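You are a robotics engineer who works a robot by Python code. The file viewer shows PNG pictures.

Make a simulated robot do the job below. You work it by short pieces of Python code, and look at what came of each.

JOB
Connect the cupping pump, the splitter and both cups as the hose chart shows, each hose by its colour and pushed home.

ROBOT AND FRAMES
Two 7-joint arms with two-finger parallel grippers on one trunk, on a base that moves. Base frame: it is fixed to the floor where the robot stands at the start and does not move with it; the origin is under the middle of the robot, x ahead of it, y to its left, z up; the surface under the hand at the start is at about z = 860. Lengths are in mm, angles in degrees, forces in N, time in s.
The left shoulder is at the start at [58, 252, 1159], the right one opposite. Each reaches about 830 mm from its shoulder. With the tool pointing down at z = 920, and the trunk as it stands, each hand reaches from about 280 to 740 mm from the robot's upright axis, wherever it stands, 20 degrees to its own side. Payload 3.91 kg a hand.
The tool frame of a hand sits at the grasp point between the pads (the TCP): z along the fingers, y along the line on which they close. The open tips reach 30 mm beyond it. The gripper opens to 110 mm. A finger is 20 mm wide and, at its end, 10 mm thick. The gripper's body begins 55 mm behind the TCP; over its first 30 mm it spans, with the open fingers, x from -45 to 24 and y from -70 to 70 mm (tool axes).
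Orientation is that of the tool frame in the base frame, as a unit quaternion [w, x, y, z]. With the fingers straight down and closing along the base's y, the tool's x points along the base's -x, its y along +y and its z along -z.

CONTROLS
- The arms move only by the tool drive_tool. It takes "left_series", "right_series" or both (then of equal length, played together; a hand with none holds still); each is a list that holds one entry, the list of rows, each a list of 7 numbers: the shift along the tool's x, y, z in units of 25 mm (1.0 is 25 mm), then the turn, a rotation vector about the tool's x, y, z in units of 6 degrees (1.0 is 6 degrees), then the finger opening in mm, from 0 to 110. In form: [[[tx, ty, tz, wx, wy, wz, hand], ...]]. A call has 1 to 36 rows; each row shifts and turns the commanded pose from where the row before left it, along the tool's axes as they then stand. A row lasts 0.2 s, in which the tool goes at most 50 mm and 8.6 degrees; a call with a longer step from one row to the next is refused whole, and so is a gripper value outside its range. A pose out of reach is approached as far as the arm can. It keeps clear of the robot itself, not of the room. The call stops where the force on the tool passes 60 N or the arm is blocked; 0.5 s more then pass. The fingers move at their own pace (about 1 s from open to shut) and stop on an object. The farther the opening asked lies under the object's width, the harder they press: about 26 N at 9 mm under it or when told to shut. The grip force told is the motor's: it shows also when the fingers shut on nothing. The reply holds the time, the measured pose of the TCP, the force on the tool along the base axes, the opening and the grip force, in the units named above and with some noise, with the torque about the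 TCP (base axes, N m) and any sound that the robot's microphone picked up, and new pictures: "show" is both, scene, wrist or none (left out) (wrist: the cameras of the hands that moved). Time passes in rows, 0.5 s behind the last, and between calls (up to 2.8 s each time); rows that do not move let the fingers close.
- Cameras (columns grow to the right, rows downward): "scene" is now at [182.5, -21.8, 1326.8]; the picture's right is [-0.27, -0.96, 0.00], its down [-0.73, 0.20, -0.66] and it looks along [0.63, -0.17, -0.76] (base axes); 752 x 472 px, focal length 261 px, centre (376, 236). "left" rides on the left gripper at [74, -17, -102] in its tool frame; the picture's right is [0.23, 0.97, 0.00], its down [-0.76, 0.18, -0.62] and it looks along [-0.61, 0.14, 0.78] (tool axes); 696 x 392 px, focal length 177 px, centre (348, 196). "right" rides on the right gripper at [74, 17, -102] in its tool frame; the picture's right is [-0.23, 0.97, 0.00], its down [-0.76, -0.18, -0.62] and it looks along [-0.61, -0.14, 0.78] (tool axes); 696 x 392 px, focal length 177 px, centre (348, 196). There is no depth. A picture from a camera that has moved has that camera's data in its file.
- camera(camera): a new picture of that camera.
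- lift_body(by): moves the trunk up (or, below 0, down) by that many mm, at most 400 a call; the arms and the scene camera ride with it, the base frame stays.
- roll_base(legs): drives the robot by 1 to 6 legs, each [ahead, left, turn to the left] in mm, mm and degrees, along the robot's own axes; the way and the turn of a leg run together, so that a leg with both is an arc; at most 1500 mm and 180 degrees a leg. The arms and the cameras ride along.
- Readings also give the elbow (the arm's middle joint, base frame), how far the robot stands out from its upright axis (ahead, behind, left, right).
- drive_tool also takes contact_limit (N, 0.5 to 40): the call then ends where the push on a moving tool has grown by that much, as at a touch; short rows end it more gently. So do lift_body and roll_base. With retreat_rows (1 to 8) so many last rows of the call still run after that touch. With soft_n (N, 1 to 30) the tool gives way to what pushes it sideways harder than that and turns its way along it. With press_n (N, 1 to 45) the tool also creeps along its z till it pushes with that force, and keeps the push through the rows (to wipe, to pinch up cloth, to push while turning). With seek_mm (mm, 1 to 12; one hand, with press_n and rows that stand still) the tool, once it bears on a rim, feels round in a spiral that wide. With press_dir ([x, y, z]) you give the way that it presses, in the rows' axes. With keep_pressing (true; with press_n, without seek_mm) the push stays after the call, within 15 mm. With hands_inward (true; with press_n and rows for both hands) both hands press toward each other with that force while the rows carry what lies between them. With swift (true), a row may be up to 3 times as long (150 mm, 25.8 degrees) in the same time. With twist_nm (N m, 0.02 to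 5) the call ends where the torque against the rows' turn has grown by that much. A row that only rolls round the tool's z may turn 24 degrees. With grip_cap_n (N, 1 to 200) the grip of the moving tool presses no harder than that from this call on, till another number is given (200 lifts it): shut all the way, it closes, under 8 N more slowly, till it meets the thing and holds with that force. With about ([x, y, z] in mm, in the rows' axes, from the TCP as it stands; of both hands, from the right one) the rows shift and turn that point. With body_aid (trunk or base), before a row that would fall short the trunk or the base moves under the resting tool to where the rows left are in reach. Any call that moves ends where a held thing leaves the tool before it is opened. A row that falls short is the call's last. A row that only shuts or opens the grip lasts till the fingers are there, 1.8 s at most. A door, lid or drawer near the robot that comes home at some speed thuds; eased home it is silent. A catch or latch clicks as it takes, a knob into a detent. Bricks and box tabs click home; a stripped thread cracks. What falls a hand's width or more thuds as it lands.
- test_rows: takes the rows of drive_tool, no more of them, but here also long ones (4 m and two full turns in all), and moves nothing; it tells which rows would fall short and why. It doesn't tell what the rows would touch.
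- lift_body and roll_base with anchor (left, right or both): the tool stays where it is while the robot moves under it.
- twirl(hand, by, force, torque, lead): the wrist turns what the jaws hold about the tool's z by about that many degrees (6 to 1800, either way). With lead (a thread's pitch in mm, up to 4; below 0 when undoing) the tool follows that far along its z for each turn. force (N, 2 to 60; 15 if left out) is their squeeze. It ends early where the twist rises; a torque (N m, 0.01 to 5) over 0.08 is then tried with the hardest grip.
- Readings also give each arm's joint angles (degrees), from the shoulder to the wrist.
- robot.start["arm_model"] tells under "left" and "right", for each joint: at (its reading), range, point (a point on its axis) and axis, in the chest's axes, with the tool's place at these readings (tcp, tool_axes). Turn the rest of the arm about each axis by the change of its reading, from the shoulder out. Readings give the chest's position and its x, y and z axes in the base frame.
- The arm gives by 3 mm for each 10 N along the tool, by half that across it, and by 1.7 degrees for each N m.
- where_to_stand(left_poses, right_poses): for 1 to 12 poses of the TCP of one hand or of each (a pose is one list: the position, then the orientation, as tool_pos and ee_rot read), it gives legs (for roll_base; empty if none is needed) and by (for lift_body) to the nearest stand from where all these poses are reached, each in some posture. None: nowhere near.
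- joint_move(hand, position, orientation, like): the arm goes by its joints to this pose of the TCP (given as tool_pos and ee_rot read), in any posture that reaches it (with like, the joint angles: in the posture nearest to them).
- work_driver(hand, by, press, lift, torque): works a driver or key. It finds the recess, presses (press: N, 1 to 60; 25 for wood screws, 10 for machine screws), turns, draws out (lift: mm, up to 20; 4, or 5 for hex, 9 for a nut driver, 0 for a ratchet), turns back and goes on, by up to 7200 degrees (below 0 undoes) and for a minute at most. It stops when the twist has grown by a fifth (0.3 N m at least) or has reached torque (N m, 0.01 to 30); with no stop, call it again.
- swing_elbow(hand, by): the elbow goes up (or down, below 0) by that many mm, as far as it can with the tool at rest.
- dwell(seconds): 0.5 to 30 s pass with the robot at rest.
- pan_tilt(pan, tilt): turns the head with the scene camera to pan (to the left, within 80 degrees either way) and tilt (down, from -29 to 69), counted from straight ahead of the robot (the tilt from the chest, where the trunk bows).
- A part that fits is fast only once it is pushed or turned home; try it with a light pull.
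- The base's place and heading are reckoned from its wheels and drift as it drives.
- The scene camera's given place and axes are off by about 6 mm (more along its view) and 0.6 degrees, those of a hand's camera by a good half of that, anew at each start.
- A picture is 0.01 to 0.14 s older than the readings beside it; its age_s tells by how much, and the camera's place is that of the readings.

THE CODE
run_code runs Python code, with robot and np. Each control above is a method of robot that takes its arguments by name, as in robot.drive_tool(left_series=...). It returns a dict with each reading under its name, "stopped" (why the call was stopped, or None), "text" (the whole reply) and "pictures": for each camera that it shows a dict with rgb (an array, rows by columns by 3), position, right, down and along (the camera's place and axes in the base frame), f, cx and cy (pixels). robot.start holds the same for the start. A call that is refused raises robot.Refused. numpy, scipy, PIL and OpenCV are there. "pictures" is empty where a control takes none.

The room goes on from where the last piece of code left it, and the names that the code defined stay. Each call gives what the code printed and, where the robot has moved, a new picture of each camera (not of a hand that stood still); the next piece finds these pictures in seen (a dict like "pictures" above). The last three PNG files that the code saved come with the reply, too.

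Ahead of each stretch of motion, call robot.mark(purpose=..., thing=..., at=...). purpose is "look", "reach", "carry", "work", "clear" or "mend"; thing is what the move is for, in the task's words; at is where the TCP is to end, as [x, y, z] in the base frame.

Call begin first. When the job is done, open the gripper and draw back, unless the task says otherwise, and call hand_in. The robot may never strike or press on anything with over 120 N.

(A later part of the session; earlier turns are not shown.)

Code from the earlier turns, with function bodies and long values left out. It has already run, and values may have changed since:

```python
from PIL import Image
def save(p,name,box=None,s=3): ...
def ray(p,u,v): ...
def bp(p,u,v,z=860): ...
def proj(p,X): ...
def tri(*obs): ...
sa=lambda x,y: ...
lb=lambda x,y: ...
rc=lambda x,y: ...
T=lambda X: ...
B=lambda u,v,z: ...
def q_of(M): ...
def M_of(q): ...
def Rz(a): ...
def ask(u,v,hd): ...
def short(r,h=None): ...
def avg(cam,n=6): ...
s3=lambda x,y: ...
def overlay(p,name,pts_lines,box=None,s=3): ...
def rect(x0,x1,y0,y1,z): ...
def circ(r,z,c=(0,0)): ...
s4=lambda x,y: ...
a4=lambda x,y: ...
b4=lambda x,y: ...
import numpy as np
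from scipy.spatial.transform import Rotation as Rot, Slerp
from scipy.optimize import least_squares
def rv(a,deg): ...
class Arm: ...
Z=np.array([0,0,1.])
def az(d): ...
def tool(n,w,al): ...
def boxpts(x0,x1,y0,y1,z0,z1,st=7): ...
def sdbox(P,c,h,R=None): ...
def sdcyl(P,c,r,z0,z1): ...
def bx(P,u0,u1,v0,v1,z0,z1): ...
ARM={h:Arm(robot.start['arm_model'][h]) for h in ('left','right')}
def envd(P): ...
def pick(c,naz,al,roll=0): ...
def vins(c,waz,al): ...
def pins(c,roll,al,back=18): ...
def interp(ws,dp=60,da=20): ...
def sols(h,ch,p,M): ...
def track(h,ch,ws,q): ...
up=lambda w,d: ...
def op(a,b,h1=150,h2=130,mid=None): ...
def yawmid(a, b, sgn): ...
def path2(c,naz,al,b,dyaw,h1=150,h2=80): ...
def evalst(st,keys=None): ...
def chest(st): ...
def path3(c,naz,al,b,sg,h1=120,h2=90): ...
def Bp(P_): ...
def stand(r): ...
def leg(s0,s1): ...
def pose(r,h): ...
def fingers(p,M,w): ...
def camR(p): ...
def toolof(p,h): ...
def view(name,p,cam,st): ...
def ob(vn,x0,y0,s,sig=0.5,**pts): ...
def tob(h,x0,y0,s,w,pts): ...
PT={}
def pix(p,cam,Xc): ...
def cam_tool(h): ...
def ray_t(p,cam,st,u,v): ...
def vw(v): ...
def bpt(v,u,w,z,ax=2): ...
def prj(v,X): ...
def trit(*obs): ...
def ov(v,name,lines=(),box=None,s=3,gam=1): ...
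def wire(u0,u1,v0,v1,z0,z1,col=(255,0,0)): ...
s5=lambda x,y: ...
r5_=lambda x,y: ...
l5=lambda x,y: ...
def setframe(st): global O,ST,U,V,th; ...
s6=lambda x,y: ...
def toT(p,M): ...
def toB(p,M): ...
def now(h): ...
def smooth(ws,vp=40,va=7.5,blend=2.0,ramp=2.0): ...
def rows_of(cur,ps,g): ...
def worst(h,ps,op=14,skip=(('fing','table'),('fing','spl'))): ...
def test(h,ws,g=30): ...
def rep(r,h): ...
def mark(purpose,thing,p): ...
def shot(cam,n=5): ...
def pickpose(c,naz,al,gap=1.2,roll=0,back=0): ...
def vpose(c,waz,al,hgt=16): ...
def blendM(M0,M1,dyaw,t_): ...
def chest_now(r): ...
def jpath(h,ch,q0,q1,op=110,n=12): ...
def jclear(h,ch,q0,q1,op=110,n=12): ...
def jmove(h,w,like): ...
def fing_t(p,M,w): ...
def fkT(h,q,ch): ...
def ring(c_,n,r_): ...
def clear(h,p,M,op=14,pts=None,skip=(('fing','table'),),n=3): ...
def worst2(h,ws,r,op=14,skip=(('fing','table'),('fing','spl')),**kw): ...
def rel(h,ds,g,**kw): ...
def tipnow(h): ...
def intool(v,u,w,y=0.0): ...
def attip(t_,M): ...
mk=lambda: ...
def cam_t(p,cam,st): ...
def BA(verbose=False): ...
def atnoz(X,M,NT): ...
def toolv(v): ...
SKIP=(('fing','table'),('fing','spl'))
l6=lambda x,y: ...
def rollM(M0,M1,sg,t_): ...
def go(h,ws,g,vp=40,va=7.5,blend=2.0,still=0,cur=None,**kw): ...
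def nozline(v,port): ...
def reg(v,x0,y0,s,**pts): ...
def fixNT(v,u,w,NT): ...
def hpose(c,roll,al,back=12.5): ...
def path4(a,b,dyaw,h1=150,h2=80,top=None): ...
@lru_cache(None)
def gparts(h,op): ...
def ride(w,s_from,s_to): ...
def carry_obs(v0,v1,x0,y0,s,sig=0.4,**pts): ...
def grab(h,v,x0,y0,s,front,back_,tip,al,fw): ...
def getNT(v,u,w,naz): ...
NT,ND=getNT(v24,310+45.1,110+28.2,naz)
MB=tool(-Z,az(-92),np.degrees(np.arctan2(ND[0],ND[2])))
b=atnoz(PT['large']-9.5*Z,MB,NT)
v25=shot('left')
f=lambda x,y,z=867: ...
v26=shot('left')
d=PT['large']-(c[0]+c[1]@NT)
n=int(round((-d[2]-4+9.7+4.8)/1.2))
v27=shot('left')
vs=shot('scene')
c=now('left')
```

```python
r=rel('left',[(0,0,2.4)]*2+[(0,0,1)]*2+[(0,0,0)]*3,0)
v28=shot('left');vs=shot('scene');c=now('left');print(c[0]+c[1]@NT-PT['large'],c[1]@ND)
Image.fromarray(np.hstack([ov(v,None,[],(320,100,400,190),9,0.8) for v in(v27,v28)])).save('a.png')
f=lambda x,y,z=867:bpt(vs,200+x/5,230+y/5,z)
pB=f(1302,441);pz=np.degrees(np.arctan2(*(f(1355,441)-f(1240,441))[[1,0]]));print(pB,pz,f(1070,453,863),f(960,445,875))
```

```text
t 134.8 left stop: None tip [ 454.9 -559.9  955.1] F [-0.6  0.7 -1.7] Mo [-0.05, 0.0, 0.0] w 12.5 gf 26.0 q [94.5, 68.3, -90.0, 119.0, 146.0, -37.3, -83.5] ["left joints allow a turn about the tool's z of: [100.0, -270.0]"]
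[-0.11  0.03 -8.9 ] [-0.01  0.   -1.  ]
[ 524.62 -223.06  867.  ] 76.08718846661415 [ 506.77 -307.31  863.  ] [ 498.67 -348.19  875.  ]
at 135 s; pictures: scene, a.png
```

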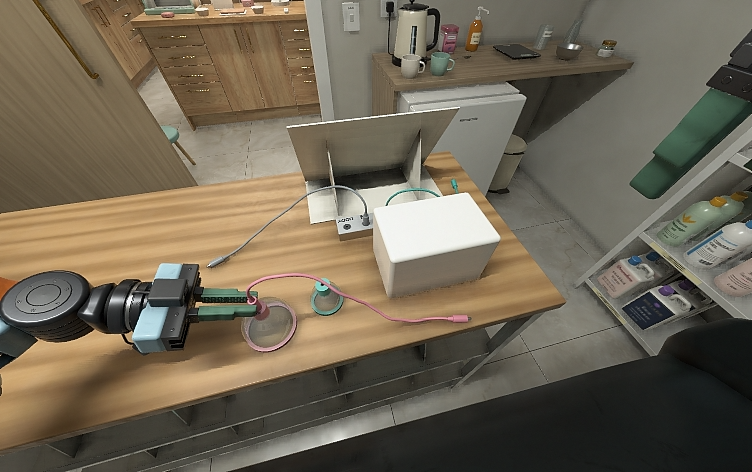

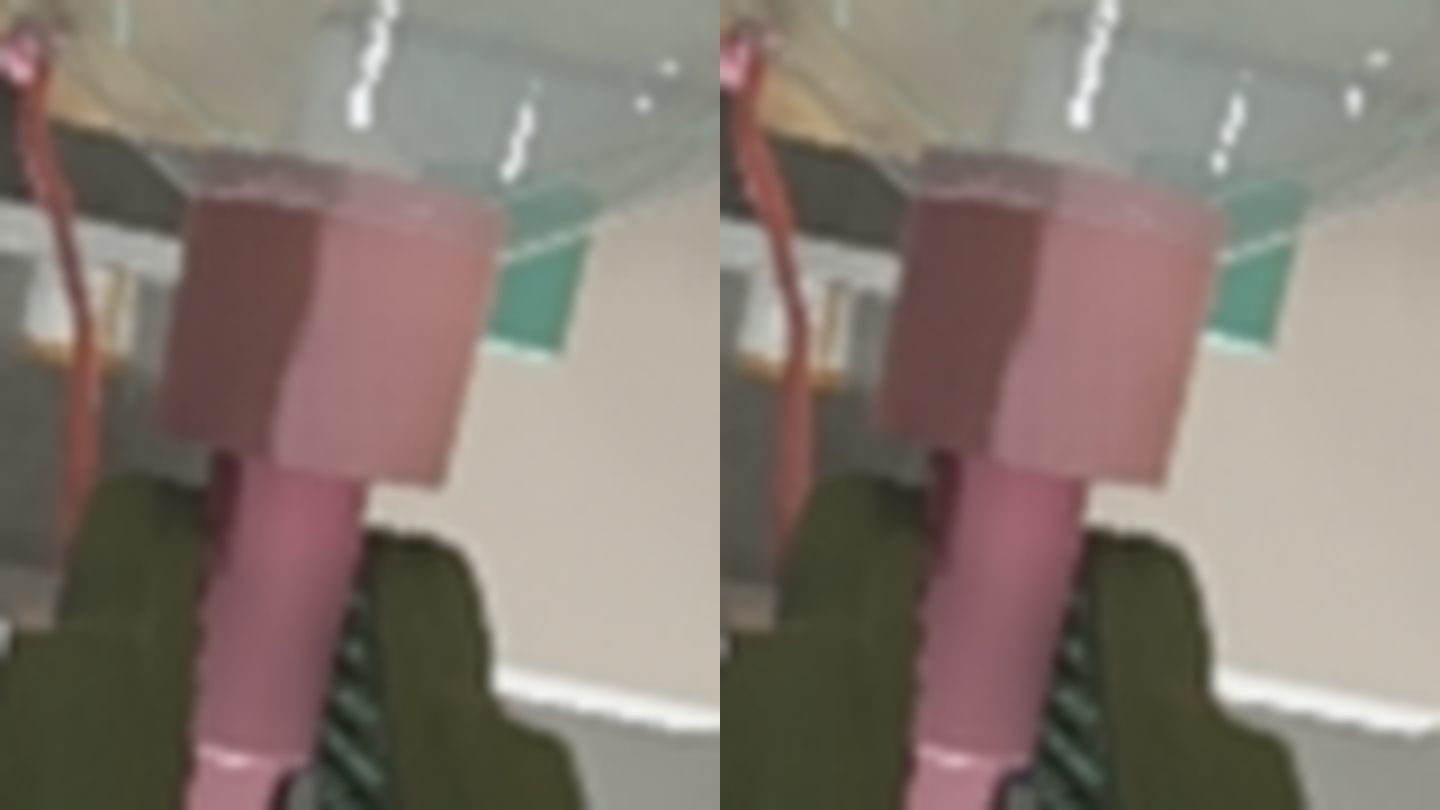

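```python
def curve3(vA,ptsA,vB,ptsB):
    PB_=np.vstack([np.linspace(a,b,30) for a,b in zip(ptsB[:-1],ptsB[1:])]);out=[]
    for u,w in ptsA:
        res=[trit((vA,u,w),(vB,*q)) for q in PB_];e=np.array([x[1][0] for x in res])
        out.append([(res[i][0].round().tolist(),float(e[i])) for i in range(len(e)) if e[i]<1.5 and e[i]<=e[max(0,i-8):i+8].min()][:3])
    return out
A_=[(120+x/4,160+y/4) for x,y in[(984,190),(960,140),(900,110),(840,107),(770,128),(690,185),(600,252),(530,310),(470,360),(425,388)]]
B_=[(443,125),(441,143),(446,156),(458,163),(480,165),(510,162),(540,153),(570,140),(600,127),(650,110),(696,94)]
for o in curve3(vs,A_,v25,np.array(B_,float)): print(o)
ov(v25,'a.png',[],(400,60,696,260),5)
```

```text
[([268.0, -343.0, 939.0], 0.1)]
[([253.0, -353.0, 965.0], 0.1)]
[([230.0, -381.0, 973.0], 0.0)]
[([211.0, -412.0, 966.0], 0.1)]
[([201.0, -452.0, 950.0], 0.0)]
[([236.0, -498.0, 949.0], 0.0), ([235.0, -498.0, 948.0], 0.0), ([226.0, -500.0, 940.0], 0.4)]
[([281.0, -542.0, 954.0], 0.3), ([281.0, -542.0, 954.0], 0.3), ([280.0, -542.0, 953.0], 0.3)]
[([319.0, -571.0, 961.0], 0.0), ([318.0, -571.0, 961.0], 0.0), ([313.0, -574.0, 956.0], 0.3)]
[([350.0, -592.0, 969.0], 0.0), ([350.0, -592.0, 969.0], 0.0), ([349.0, -592.0, 968.0], 0.0)]
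[([360.0, -610.0, 967.0], 0.5), ([360.0, -610.0, 966.0], 0.5), ([359.0, -610.0, 966.0], 0.5)]
at 135 s; pictures: a.png
```

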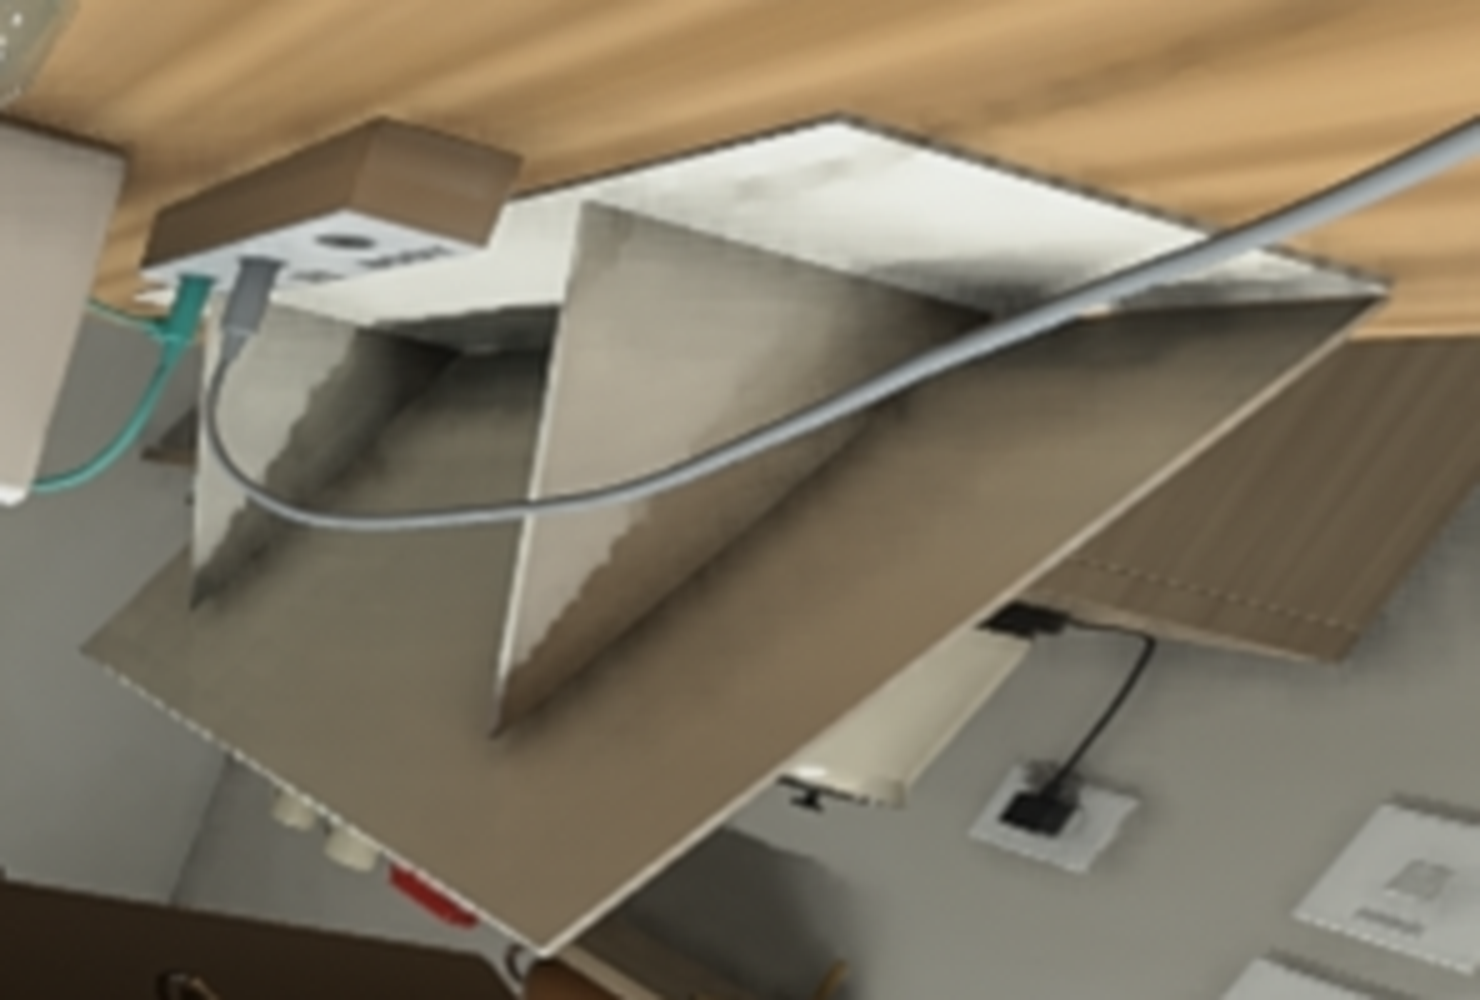

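```python
def dense(P_): P_=np.array(P_,float);return np.vstack([np.linspace(a,b,8) for a,b in zip(P_[:-1],P_[1:])])
HOSE={'grey':dense([(265,-344,890),(266,-344,939),(253,-353,965),(230,-381,973),(211,-412,966),(201,-452,950),(205,-505,925),(222,-565,898),(245,-620,878),(278,-681,868)]),
 'pink':dense([(456,-563,940),(456,-563,995),(462,-540,1025),(470,-495,1025),(480,-440,970),(492,-385,905),(499,-348,875),(507,-307,863)]),
 'teal':dense([(265,-298,890),(265,-298,940),(270,-275,975),(280,-235,975),(295,-170,920),(300,-110,875),(260,-75,865)])}
envd0=envd if 'envd0' not in globals() else envd0
def envd(P_):
    d=envd0(P_)
    for k,H in HOSE.items(): d[k]=np.linalg.norm(P_[:,None]-H[None],axis=2).min(1)-4
    return d
AL=62;a=pickpose(pB,83,AL,gap=0,back=-1.5);cur=now('left');t0=cur[0]+30*cur[1][:,2]
ws=[attip(t0+(0,-35,14),cur[1]),attip((470,-610,1060),rollM(cur[1],a[1],-1,.15)),attip((500,-510,1105),rollM(cur[1],a[1],-1,.45)),attip((525,-370,1075),rollM(cur[1],a[1],-1,.78)),attip((530,-250,1000),a[1]),up(a,(2,0,60)),up(a,35)]
print(worst2('left',ws+[a],r,27,skip=SKIP+(('fing','large'),('fing','pink'))))
b=vpose(PT['BODY'],-80,AL,12)
ws2=[up(a,(2,-10,120)),attip((480,-300,1060),blendM(a[1],b[1],197,.22)),attip((390,-365,1090),blendM(a[1],b[1],197,.5)),attip((315,-392,1070),blendM(a[1],b[1],197,.78)),up(b,(15,0,110)),up(b,50),b]
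HP=HOSE.pop('pink');print(worst('left',smooth([a]+ws2)));HOSE['pink']=HP
print(test('left',ws+[a]+ws2))
for w in ws2: print((w[0]-190*w[1][:,2]).round(),(w[0]+w[1]@[80,-19,-108]).round(),w[1]@[.88,0,.47])
```

```text
(31, [(7, 'body', 'pump', 29), (28, 'neck', 'pump', 30), (36, 'back', 'pump', 30), (37, 'fing', 'pump', 29), (39, 'cam', 'pump', 30)], [142.0, -23.0, -132.0, 95.0, 133.0, -13.0, 168.0])
[(7, 'body', 'pump', 0), (8, 'cam', 'table', 36), (17, 'body', 'grey', 36), (22, 'fing', 'grey', 33), (29, 'neck', 'pump', 0)]
left hand would fall short: row 6, 7, 8, 9, 10, 11, 12, 13, 14, 15 (row 6: the arm would meet the robot's body; short by 59.0 mm and 0.0 degrees; another posture of the arm reaches the last pose; with body_aid the robot looks for a place from which the rows are in reach)
[ 514. -334. 1179.] [ 509. -223. 1144.] [ 0.12  0.99 -0.  ]
[ 499. -325. 1278.] [ 429. -263. 1208.] [-0.56  0.76 -0.34]
[ 326. -367. 1300.] [ 274. -387. 1199.] [-0.7  -0.02 -0.71]
[ 234. -515. 1233.] [ 247. -529. 1118.] [-0.18 -0.28 -0.94]
[ 314. -580. 1113.] [ 327. -543. 1003.] [-0.  0. -1.]
[ 299. -580. 1053.] [ 312. -543.  943.] [-0.  0. -1.]
[ 299. -580. 1003.] [ 312. -543.  893.] [-0.  0. -1.]
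at 135 s; pictures: scene
```

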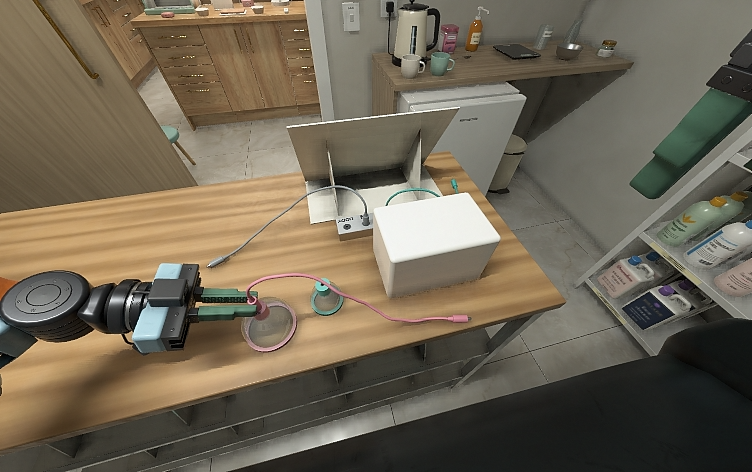

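```python
ch=chest_now(r)
def ik_el(h,ch,w,q0,ez):
    A=ARM[h]
    def res(q):
        p,M,pts,_=fkT(h,q,ch);return np.r_[p-w[0],Rot.from_matrix(M@w[1].T).as_rotvec()*200,(pts[3][2]-ez)*.1]
    s_=least_squares(res,np.clip(q0,A.rng[:,0]+1,A.rng[:,1]-1),bounds=(A.rng[:,0],A.rng[:,1]));return s_.x,round(np.abs(s_.fun[:6]).max(),1),fkT(h,s_.x,ch)[2][3].round()
for ez in(1150,1200,1250): print(ez,ik_el('left',ch,a,[100,10,-90,90,-60,40,-10],ez))
w0=attip((468,-612,1075),cur[1]);q0,_,el=ik_el('left',ch,w0,r['left_joint angles'],T(r['left_elbow'])[2]+50);print(q0,el,T(r['left_elbow']))
for tg in[(520,-400,1095),(525,-320,1060)]:
    w1=attip(tg,tool(az(86),Z,50));q1,e_,el=ik_el('left',ch,w1,[120,20,-80,95,-60,60,-10],1250);print(q1,e_,el)
    jpath('left',ch,q0,q1,27,9)
```

```text
1150 (array([ 114.46,   -7.04, -107.12,   94.94,  -96.08,   45.2 ,    9.19]), np.float64(0.0), array([ 471., -616., 1150.]))
1200 (array([ 124.13,  -10.81, -115.85,   94.94,  -87.05,   34.16,    9.66]), np.float64(0.0), array([ 479., -597., 1200.]))
1250 (array([ 134.62,  -16.84, -125.14,   94.94,  -71.78,   21.64,    4.68]), np.float64(0.0), array([ 501., -567., 1250.]))
[112.88  79.68 -89.18 123.28 151.96 -50.17 -72.39] [  698. -1014.  1157.] [ 644.16 -991.22 1107.  ]
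[132.46  34.28 -88.06 126.82 -71.33  50.68   0.65] 0.0 [ 514. -850. 1250.]
0.0 tcp [ 467. -640. 1086.] z [ 0.03  0.93 -0.36] elb [  698. -1014.  1157.] wr [ 460. -817. 1154.] [(81, 'fing', 'pink')]
0.12 tcp [ 405. -623. 1075.] z [-0.24  0.83 -0.49] elb [  667. -1003.  1161.] wr [ 452. -782. 1169.] [(68, 'fing', 'pink')]
0.25 tcp [ 356. -595. 1113.] z [-0.48  0.79 -0.38] elb [ 638. -989. 1168.] wr [ 448. -746. 1185.] [(112, 'fing', 'pink')]
0.38 tcp [ 348. -550. 1176.] z [-0.53  0.84 -0.13] elb [ 610. -971. 1178.] wr [ 448. -710. 1200.] [(125, 'body', 'pink')]
0.5 tcp [ 388. -496. 1230.] z [-0.34  0.94  0.07] elb [ 585. -952. 1189.] wr [ 452. -674. 1216.] [(120, 'fore', 'orange')]
0.62 tcp [ 458. -449. 1244.] z [-0.01  1.    0.07] elb [ 562. -929. 1202.] wr [ 461. -639. 1230.] [(119, 'elbow', 'orange')]
0.75 tcp [ 521. -423. 1214.] z [ 0.25  0.96 -0.16] elb [ 543. -905. 1217.] wr [ 474. -605. 1243.] [(108, 'elbow', 'orange')]
0.88 tcp [ 545. -417. 1159.] z [ 0.29  0.82 -0.5 ] elb [ 527. -878. 1233.] wr [ 490. -572. 1254.] [(105, 'elbow', 'orange')]
1.0 tcp [ 519. -419. 1118.] z [ 0.04  0.64 -0.77] elb [ 514. -850. 1250.] wr [ 510. -541. 1263.] [(104, 'back', 'pink')]
[131.06  19.25 -92.82 120.19 -81.86  44.98  10.48] 0.0 [ 483. -767. 1250.]
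0.0 tcp [ 467. -640. 1086.] z [ 0.03  0.93 -0.36] elb [  698. -1014.  1157.] wr [ 460. -817. 1154.] [(81, 'fing', 'pink')]
0.12 tcp [ 403. -616. 1067.] z [-0.22  0.83 -0.52] elb [ 657. -998. 1161.] wr [ 446. -773. 1165.] [(60, 'fing', 'pink')]
0.25 tcp [ 351. -579. 1097.] z [-0.45  0.79 -0.42] elb [ 619. -977. 1168.] wr [ 437. -728. 1177.] [(97, 'body', 'pink')]
0.38 tcp [ 340. -521. 1153.] z [-0.5   0.85 -0.19] elb [ 584. -952. 1177.] wr [ 435. -681. 1189.] [(106, 'body', 'pink')]
0.5 tcp [ 379. -454. 1201.] z [-0.32  0.95  0.  ] elb [ 553. -921. 1190.] wr [ 439. -635. 1201.] [(111, 'elbow', 'orange')]
0.62 tcp [ 450. -399. 1211.] z [0. 1. 0.] elb [ 527. -887. 1204.] wr [ 449. -589. 1211.] [(101, 'elbow', 'orange')]
0.75 tcp [ 516. -365. 1178.] z [ 0.26  0.94 -0.22] elb [ 506. -850. 1219.] wr [ 466. -544. 1220.] [(106, 'elbow', 'orange')]
0.88 tcp [ 543. -351. 1123.] z [ 0.29  0.79 -0.54] elb [ 492. -810. 1234.] wr [ 488. -501. 1226.] [(116, 'back', 'pink')]
1.0 tcp [ 524. -339. 1083.] z [ 0.04  0.64 -0.77] elb [ 483. -767. 1250.] wr [ 515. -461. 1228.] [(79, 'fing', 'pump')]
at 135 s; pictures: none, as the robot has not moved
```

```python
a=pickpose(pB,86,AL,gap=0,back=-1.5)
ws=[attip(t0+(0,-35,14),cur[1]),attip((470,-610,1060),rollM(cur[1],a[1],1,.15)),attip((500,-510,1105),rollM(cur[1],a[1],1,.45)),attip((525,-370,1075),rollM(cur[1],a[1],1,.76)),attip((530,-250,1000),rollM(cur[1],a[1],1,.98)),up(a,(2,0,60)),up(a,35)]
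print(worst2('left',ws+[a],r,27,skip=SKIP+(('fing','large'),('fing','pink'))))
ws2=[up(a,(2,-10,120)),attip((480,-300,1060),blendM(a[1],b[1],194,.22)),attip((390,-365,1090),blendM(a[1],b[1],194,.5)),attip((315,-392,1070),blendM(a[1],b[1],194,.78)),up(b,(15,0,110)),up(b,50),b]
print(test('left',ws+[a]+ws2))
ps=smooth([cur]+ws+[a],28,8.2,3);print(len(ps),test('left',ps[:36]))
for az_ in (76,80,83): print(az_,test('left',ws+[pickpose(pB,az_,AL,gap=0,back=-1.5)]))
```

```text
(31, [(11, 'body', 'pump', 29), (15, 'fore', 'pink', 30), (32, 'neck', 'pump', 29), (39, 'cam', 'pump', 30), (39, 'fing', 'pump', 29)], [109.0, -6.0, -103.0, 96.0, 77.0, -51.0, -167.0])
every row is in reach
32 every row is in reach
76 left hand would fall short: row 8 (row 8: joint 7 at its end (1 is at the shoulder); short by 18.0 mm and 6.0 degrees; another posture of the arm reaches the last pose; with body_aid the robot looks for a place from which the rows are in reach)
80 every row is in reach
83 every row is in reach
at 135 s; pictures: scene
```

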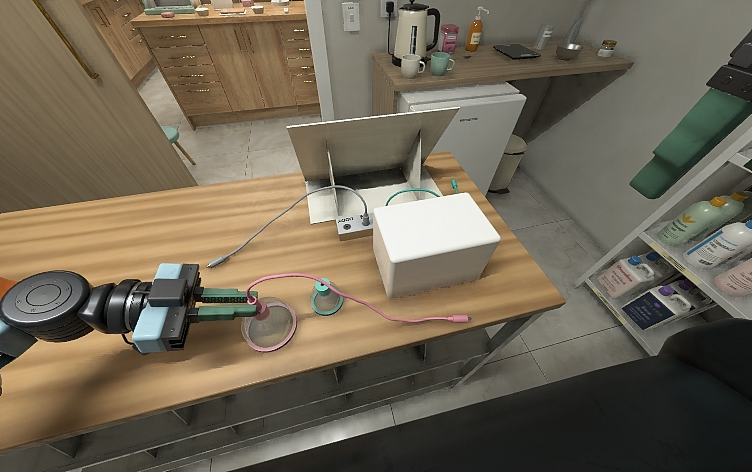

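```python
mark("clear","pink hose in the large cup",ws[1][0])
r=rel('left',[(0,0,-1.0),(0,0,0),(0,0,0)],[0,0,27])
if r['left_gripper_width']>24:
    mark("reach","pink hose's free plug",a[0])
    r=go('left',ws[:-1]+[up(a,45)],27,vp=28,va=8.2,blend=3,still=1)
    v29=shot('left');vs=shot('scene');print(tipnow('left'),T(r['left_elbow']))
    ov(v29,'a.png',[(pB,(255,0,0))],(270,80,470,260),7,0.8)
    print(worst2('left',[a],r,27,skip=SKIP+(('fing','pink'),)))
```

```text
t 135.7 left stop: None tip [ 455.  -559.4  954.8] F [-0.   0.2  0.3] Mo [0.01, -0.01, 0.01] w 27.3 gf 0.1 q [94.4, 68.2, -90.0, 119.0, 145.9, -37.2, -83.5] ["left joints allow a turn about the tool's z of: [100.0, -270.0]"]
t 142.3 left stop: None tip [ 526.5 -221.1  910.6] F [ 0.2 -0.9 -0.6] Mo [-0.03, -0.01, 0.03] w 27.3 gf 0.1 q [114.0, -5.5, -98.6, 97.9, 81.8, -54.1, -166.6] ["left joints allow a turn about the tool's z of: [0.0, -360.0]"]
[ 526.98 -219.83  910.35] [ 466.62 -623.87 1150.9 ]
(4, [(11, 'body', 'pump', 2), (16, 'fore', 'pink', 3), (32, 'neck', 'pump', 2), (39, 'cam', 'pump', 3), (39, 'fing', 'pump', 3)], [110.0, -6.0, -103.0, 96.0, 78.0, -51.0, -167.0])
at 142 s; pictures: scene, left, a.png
```

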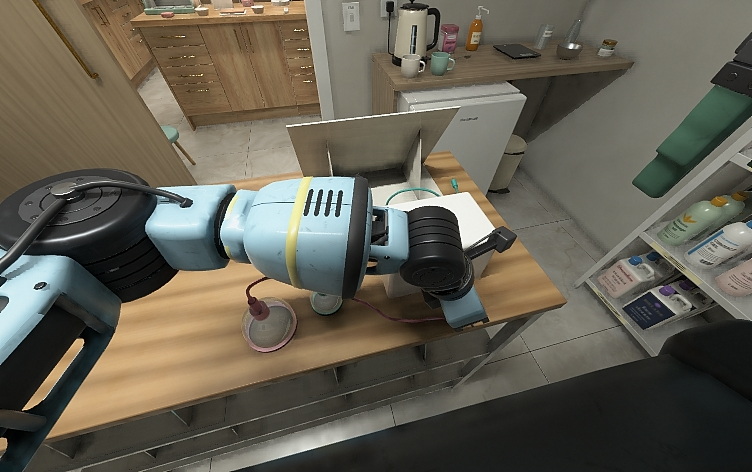

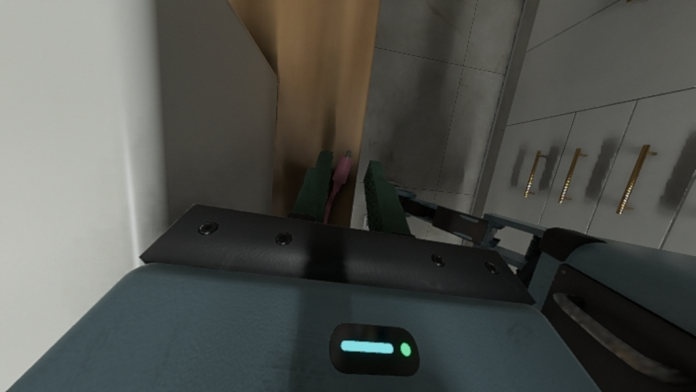

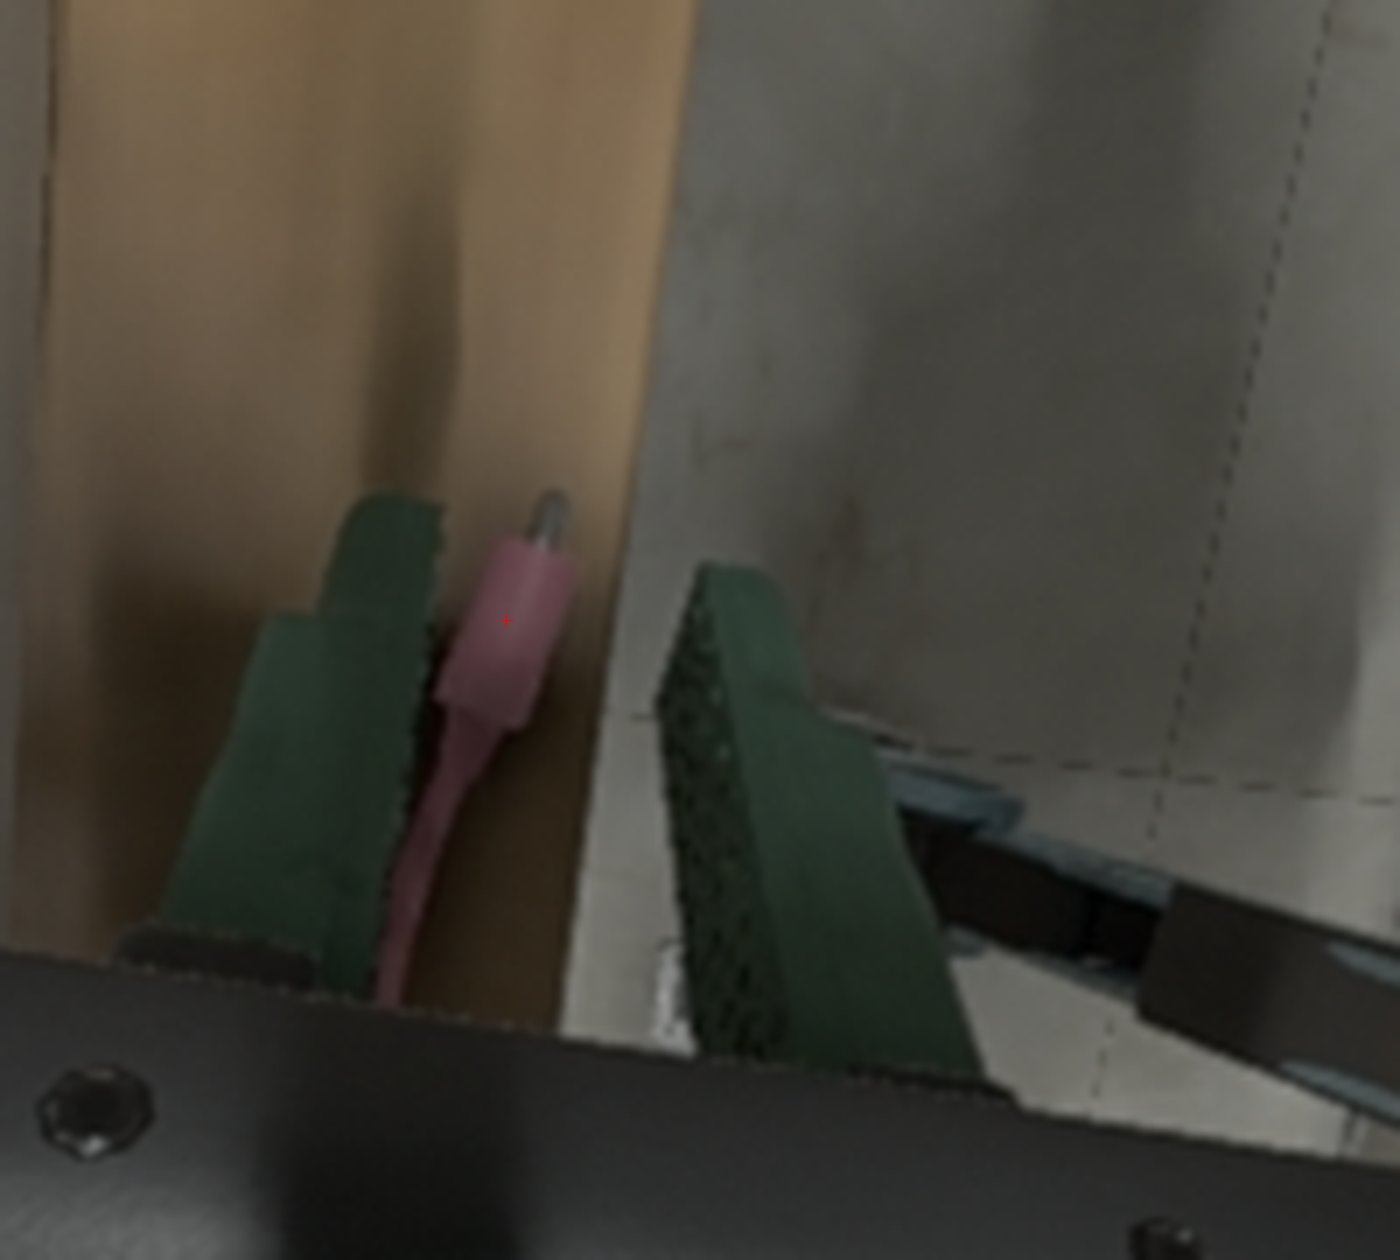

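```python
def grab(h,v,x0,y0,s,front,back_,tip,al,fw,haz=None):
    f=lambda xy:bpt(v,x0+xy[0]/s,y0+xy[1]/s,867)
    fr,bk,tp=f(front),f(back_),f(tip);naz=np.degrees(np.arctan2(*(tp-bk)[[1,0]]));print(fr,bk,tp,naz,'len',np.linalg.norm(fr-bk))
    if haz is not None: naz=haz
    a=pickpose((fr+bk)/2,naz,al,gap=0,back=-fw)
    r_=go(h,[up(a,2.5)],27,vp=12,blend=2,cur=toolv(v))
    if r_['stopped'] or np.linalg.norm(r_[h+'_wrist_force'])>3: return r_,a,naz
    r_=rel(h,[(0,0,-1.5)]+[(0,0,-0.8)]*7,27,contact_limit=3)
    tz=tipnow(h);print(tz,'expected z',860+10*np.cos(np.radians(al)))
    if tz[2]<862.5+10*np.cos(np.radians(al)): r_=rel(h,[(0,0,0)],0)
    return r_,a,naz
r,a,naz=grab('left',v29,270,80,7,(541,551),(479,711),(558,489),AL,1.5,86)
v30=shot('left');ov(v30,'a.png',[],(310,110,400,220),10,0.6)
```

```text
[ 528.6  -212.31  867.  ] [ 522.19 -237.18  867.  ] [ 529.98 -203.07  867.  ] 77.14850549193216 len 25.67865084236159
t 143.8 left stop: None tip [ 526.2 -222.3  867.9] F [-0.8  0.3  0.5] Mo [0.0, 0.03, 0.03] w 27.3 gf 0.1 q [109.9, -5.4, -102.3, 96.8, 77.2, -51.3, -166.0] ["left joints allow a turn about the tool's z of: [0.0, -360.0]"]
t 145.6 left stop: stopped in row 7 (left hand): the force on the tool changed by as much as was asked; the commanded pose now lies on the row's line, as far along as the tool got tip [ 525.9 -224.5  864.6] F [0.3 0.2 0.5] Mo [0.02, 0.01, -0.02] w 27.3 gf 0.1 q [109.6, -5.3, -102.5, 96.8, 76.8, -51.1, -166.0] ["left joints allow a turn about the tool's z of: [0.0, -350.0]", "stopped in row 7 (left hand): the force on the tool changed by as much as was asked; the commanded pose now lies on the row's line, as far along as the tool got"]
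[ 525.78 -225.66  864.9 ] expected z 864.694715627859
t 146.2 left stop: None tip [ 525.9 -224.5  864.6] F [ 0.7 -0.1  0.1] Mo [-0.02, 0.02, -0.03] w 12.6 gf 26.2 q [109.6, -5.3, -102.5, 96.8, 76.8, -51.2, -166.0] ["left joints allow a turn about the tool's z of: [0.0, -350.0]"]
at 146 s; pictures: scene, left, a.png
```

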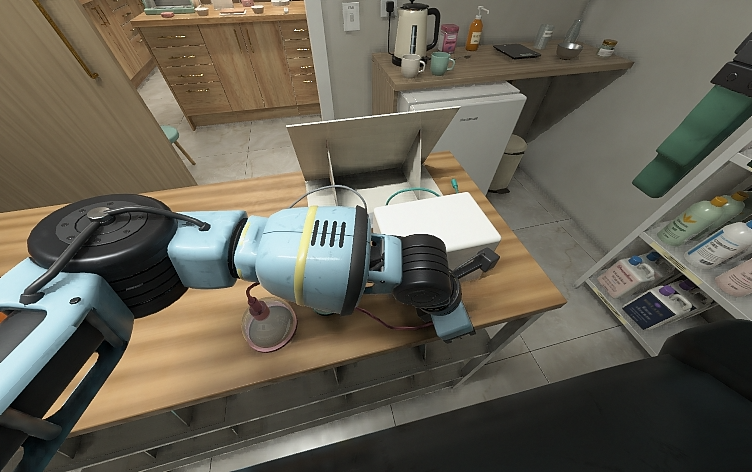

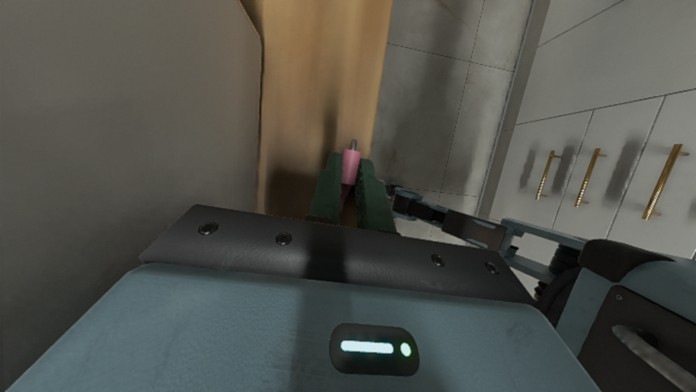

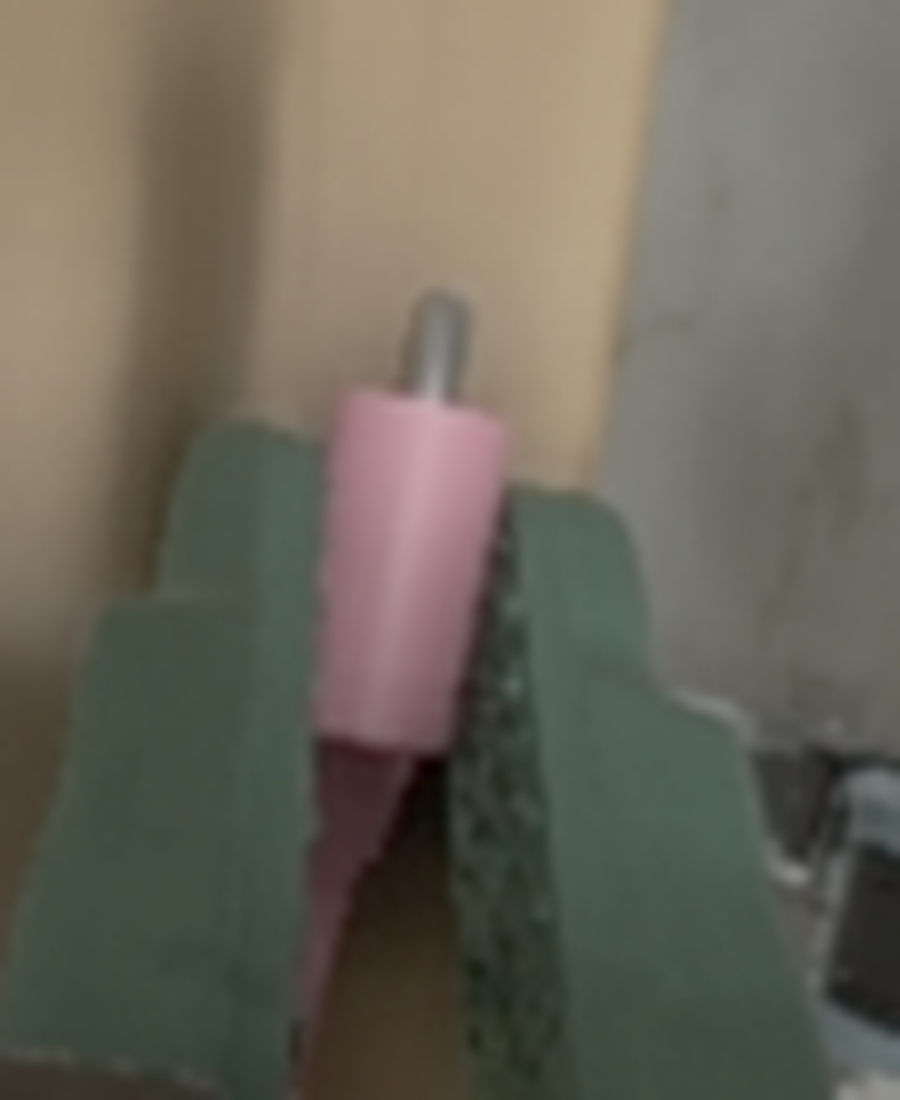

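```python
NT,ND=getNT(v30,310+44.6,110+28.8,naz);print(NT,ND)
MB=tool(-Z,az(-80),np.degrees(np.arctan2(ND[0],ND[2])));b=atnoz(PT['BODY']-9.5*Z,MB,NT)
HOSE['pink']=dense([(456,-563,940),(456,-563,995),(445,-550,1040)])
ws2=[up(a,(2,-8,110)),attip((490,-305,1045),blendM(a[1],MB,194,.2)),attip((395,-380,1060),blendM(a[1],MB,194,.5)),attip((318,-398,1045),blendM(a[1],MB,194,.78)),up(b,(15,0,105)),up(b,(2,0,60)),up(b,34)]
print(worst2('left',ws2+[b],r),test('left',ws2+[b],0))
mark("carry","pink hose to the splitter's BODY port",b[0])
r=go('left',ws2[:3],0,vp=18,va=7,blend=3)
vs=shot('scene');v31=shot('left');ov(vs,'b.png',[(PT['large'],(255,0,0)),(circ(39,863,PT['large'][:2]),(0,255,0))],(100,60,560,420),3);ov(v31,'a.png',[],(310,110,400,220),7,0.8)
```

```text
[20.54 -0.41 38.48] [0.88 0.   0.47]
(36, [(9, 'cam', 'table', 35), (12, 'body', 'pump', 0), (16, 'body', 'grey', 35), (22, 'fing', 'grey', 32), (25, 'fore', 'pink', 0)], [100.0, 26.0, -94.0, 78.0, 131.0, -28.0, -61.0]) every row is in reach
t 151.8 left stop: None tip [ 394.8 -378.9 1060.1] F [-0.4  0.4 -0.8] Mo [-0.01, 0.0, -0.01] w 12.6 gf 25.7 q [130.6, -0.8, -94.3, 64.9, 122.4, -98.6, -108.3] ["left joints allow a turn about the tool's z of: [70.0, -220.0]"]
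at 152 s; pictures: scene, left, b.png, a.png
```

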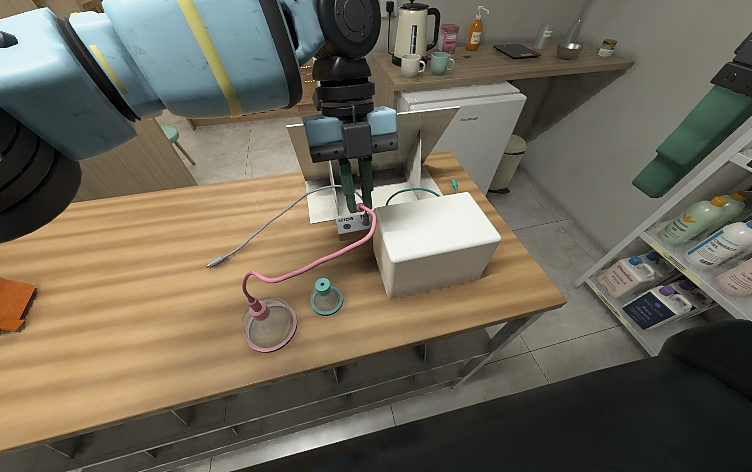

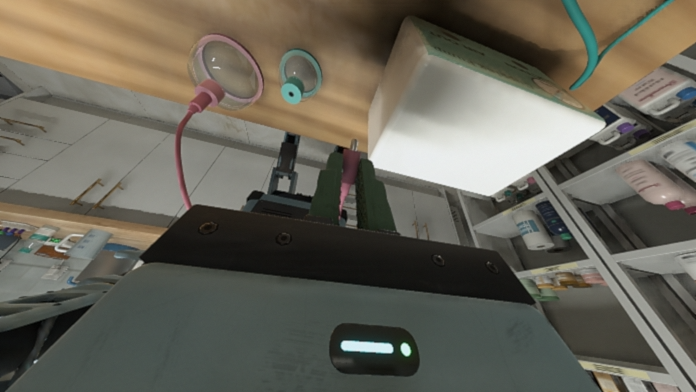

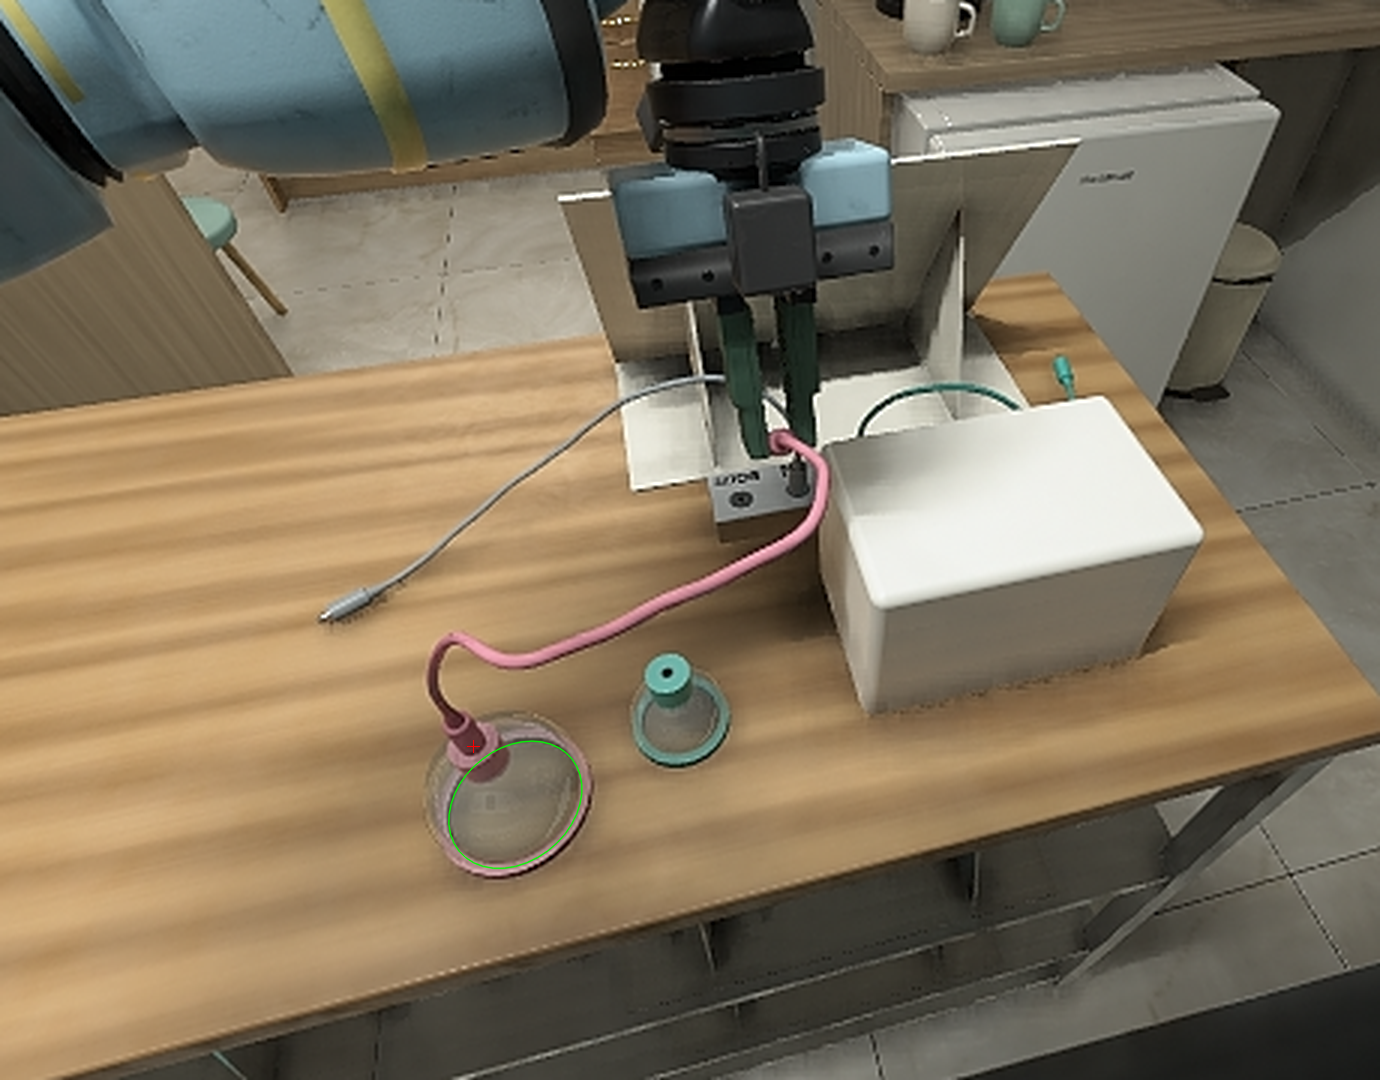

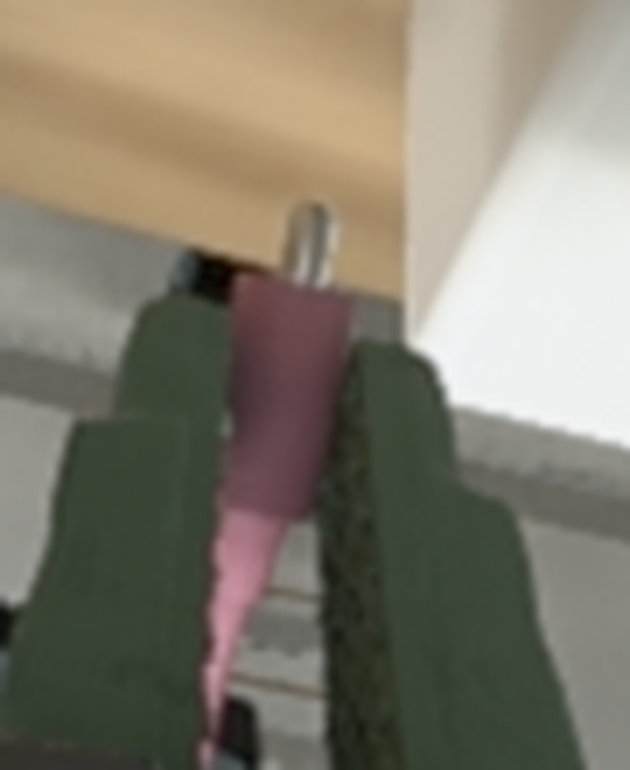

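```python
def plugmodel(v,NT,ND,c=None):
    c=c or toolv(v);X=c[0]+c[1]@NT;n=c[1]@ND
    return [(ring(X-n*9.7,n,7),(0,255,0)),(ring(X-n*35.7,n,7),(0,255,0)),(ring(X-n*48,n,3.2),(0,255,255)),(X,(255,255,0))]
Image.fromarray(np.hstack([ov(v,None,[],(335,132,370,205),15,g) for v,g in((v30,.7),(v26,.7),(v31,.6))])).save('a.png')
ov(vs,'b.png',plugmodel(v31,NT,ND),(330,170,390,230),14)
```

```text
at 152 s; pictures: a.png, b.png
```

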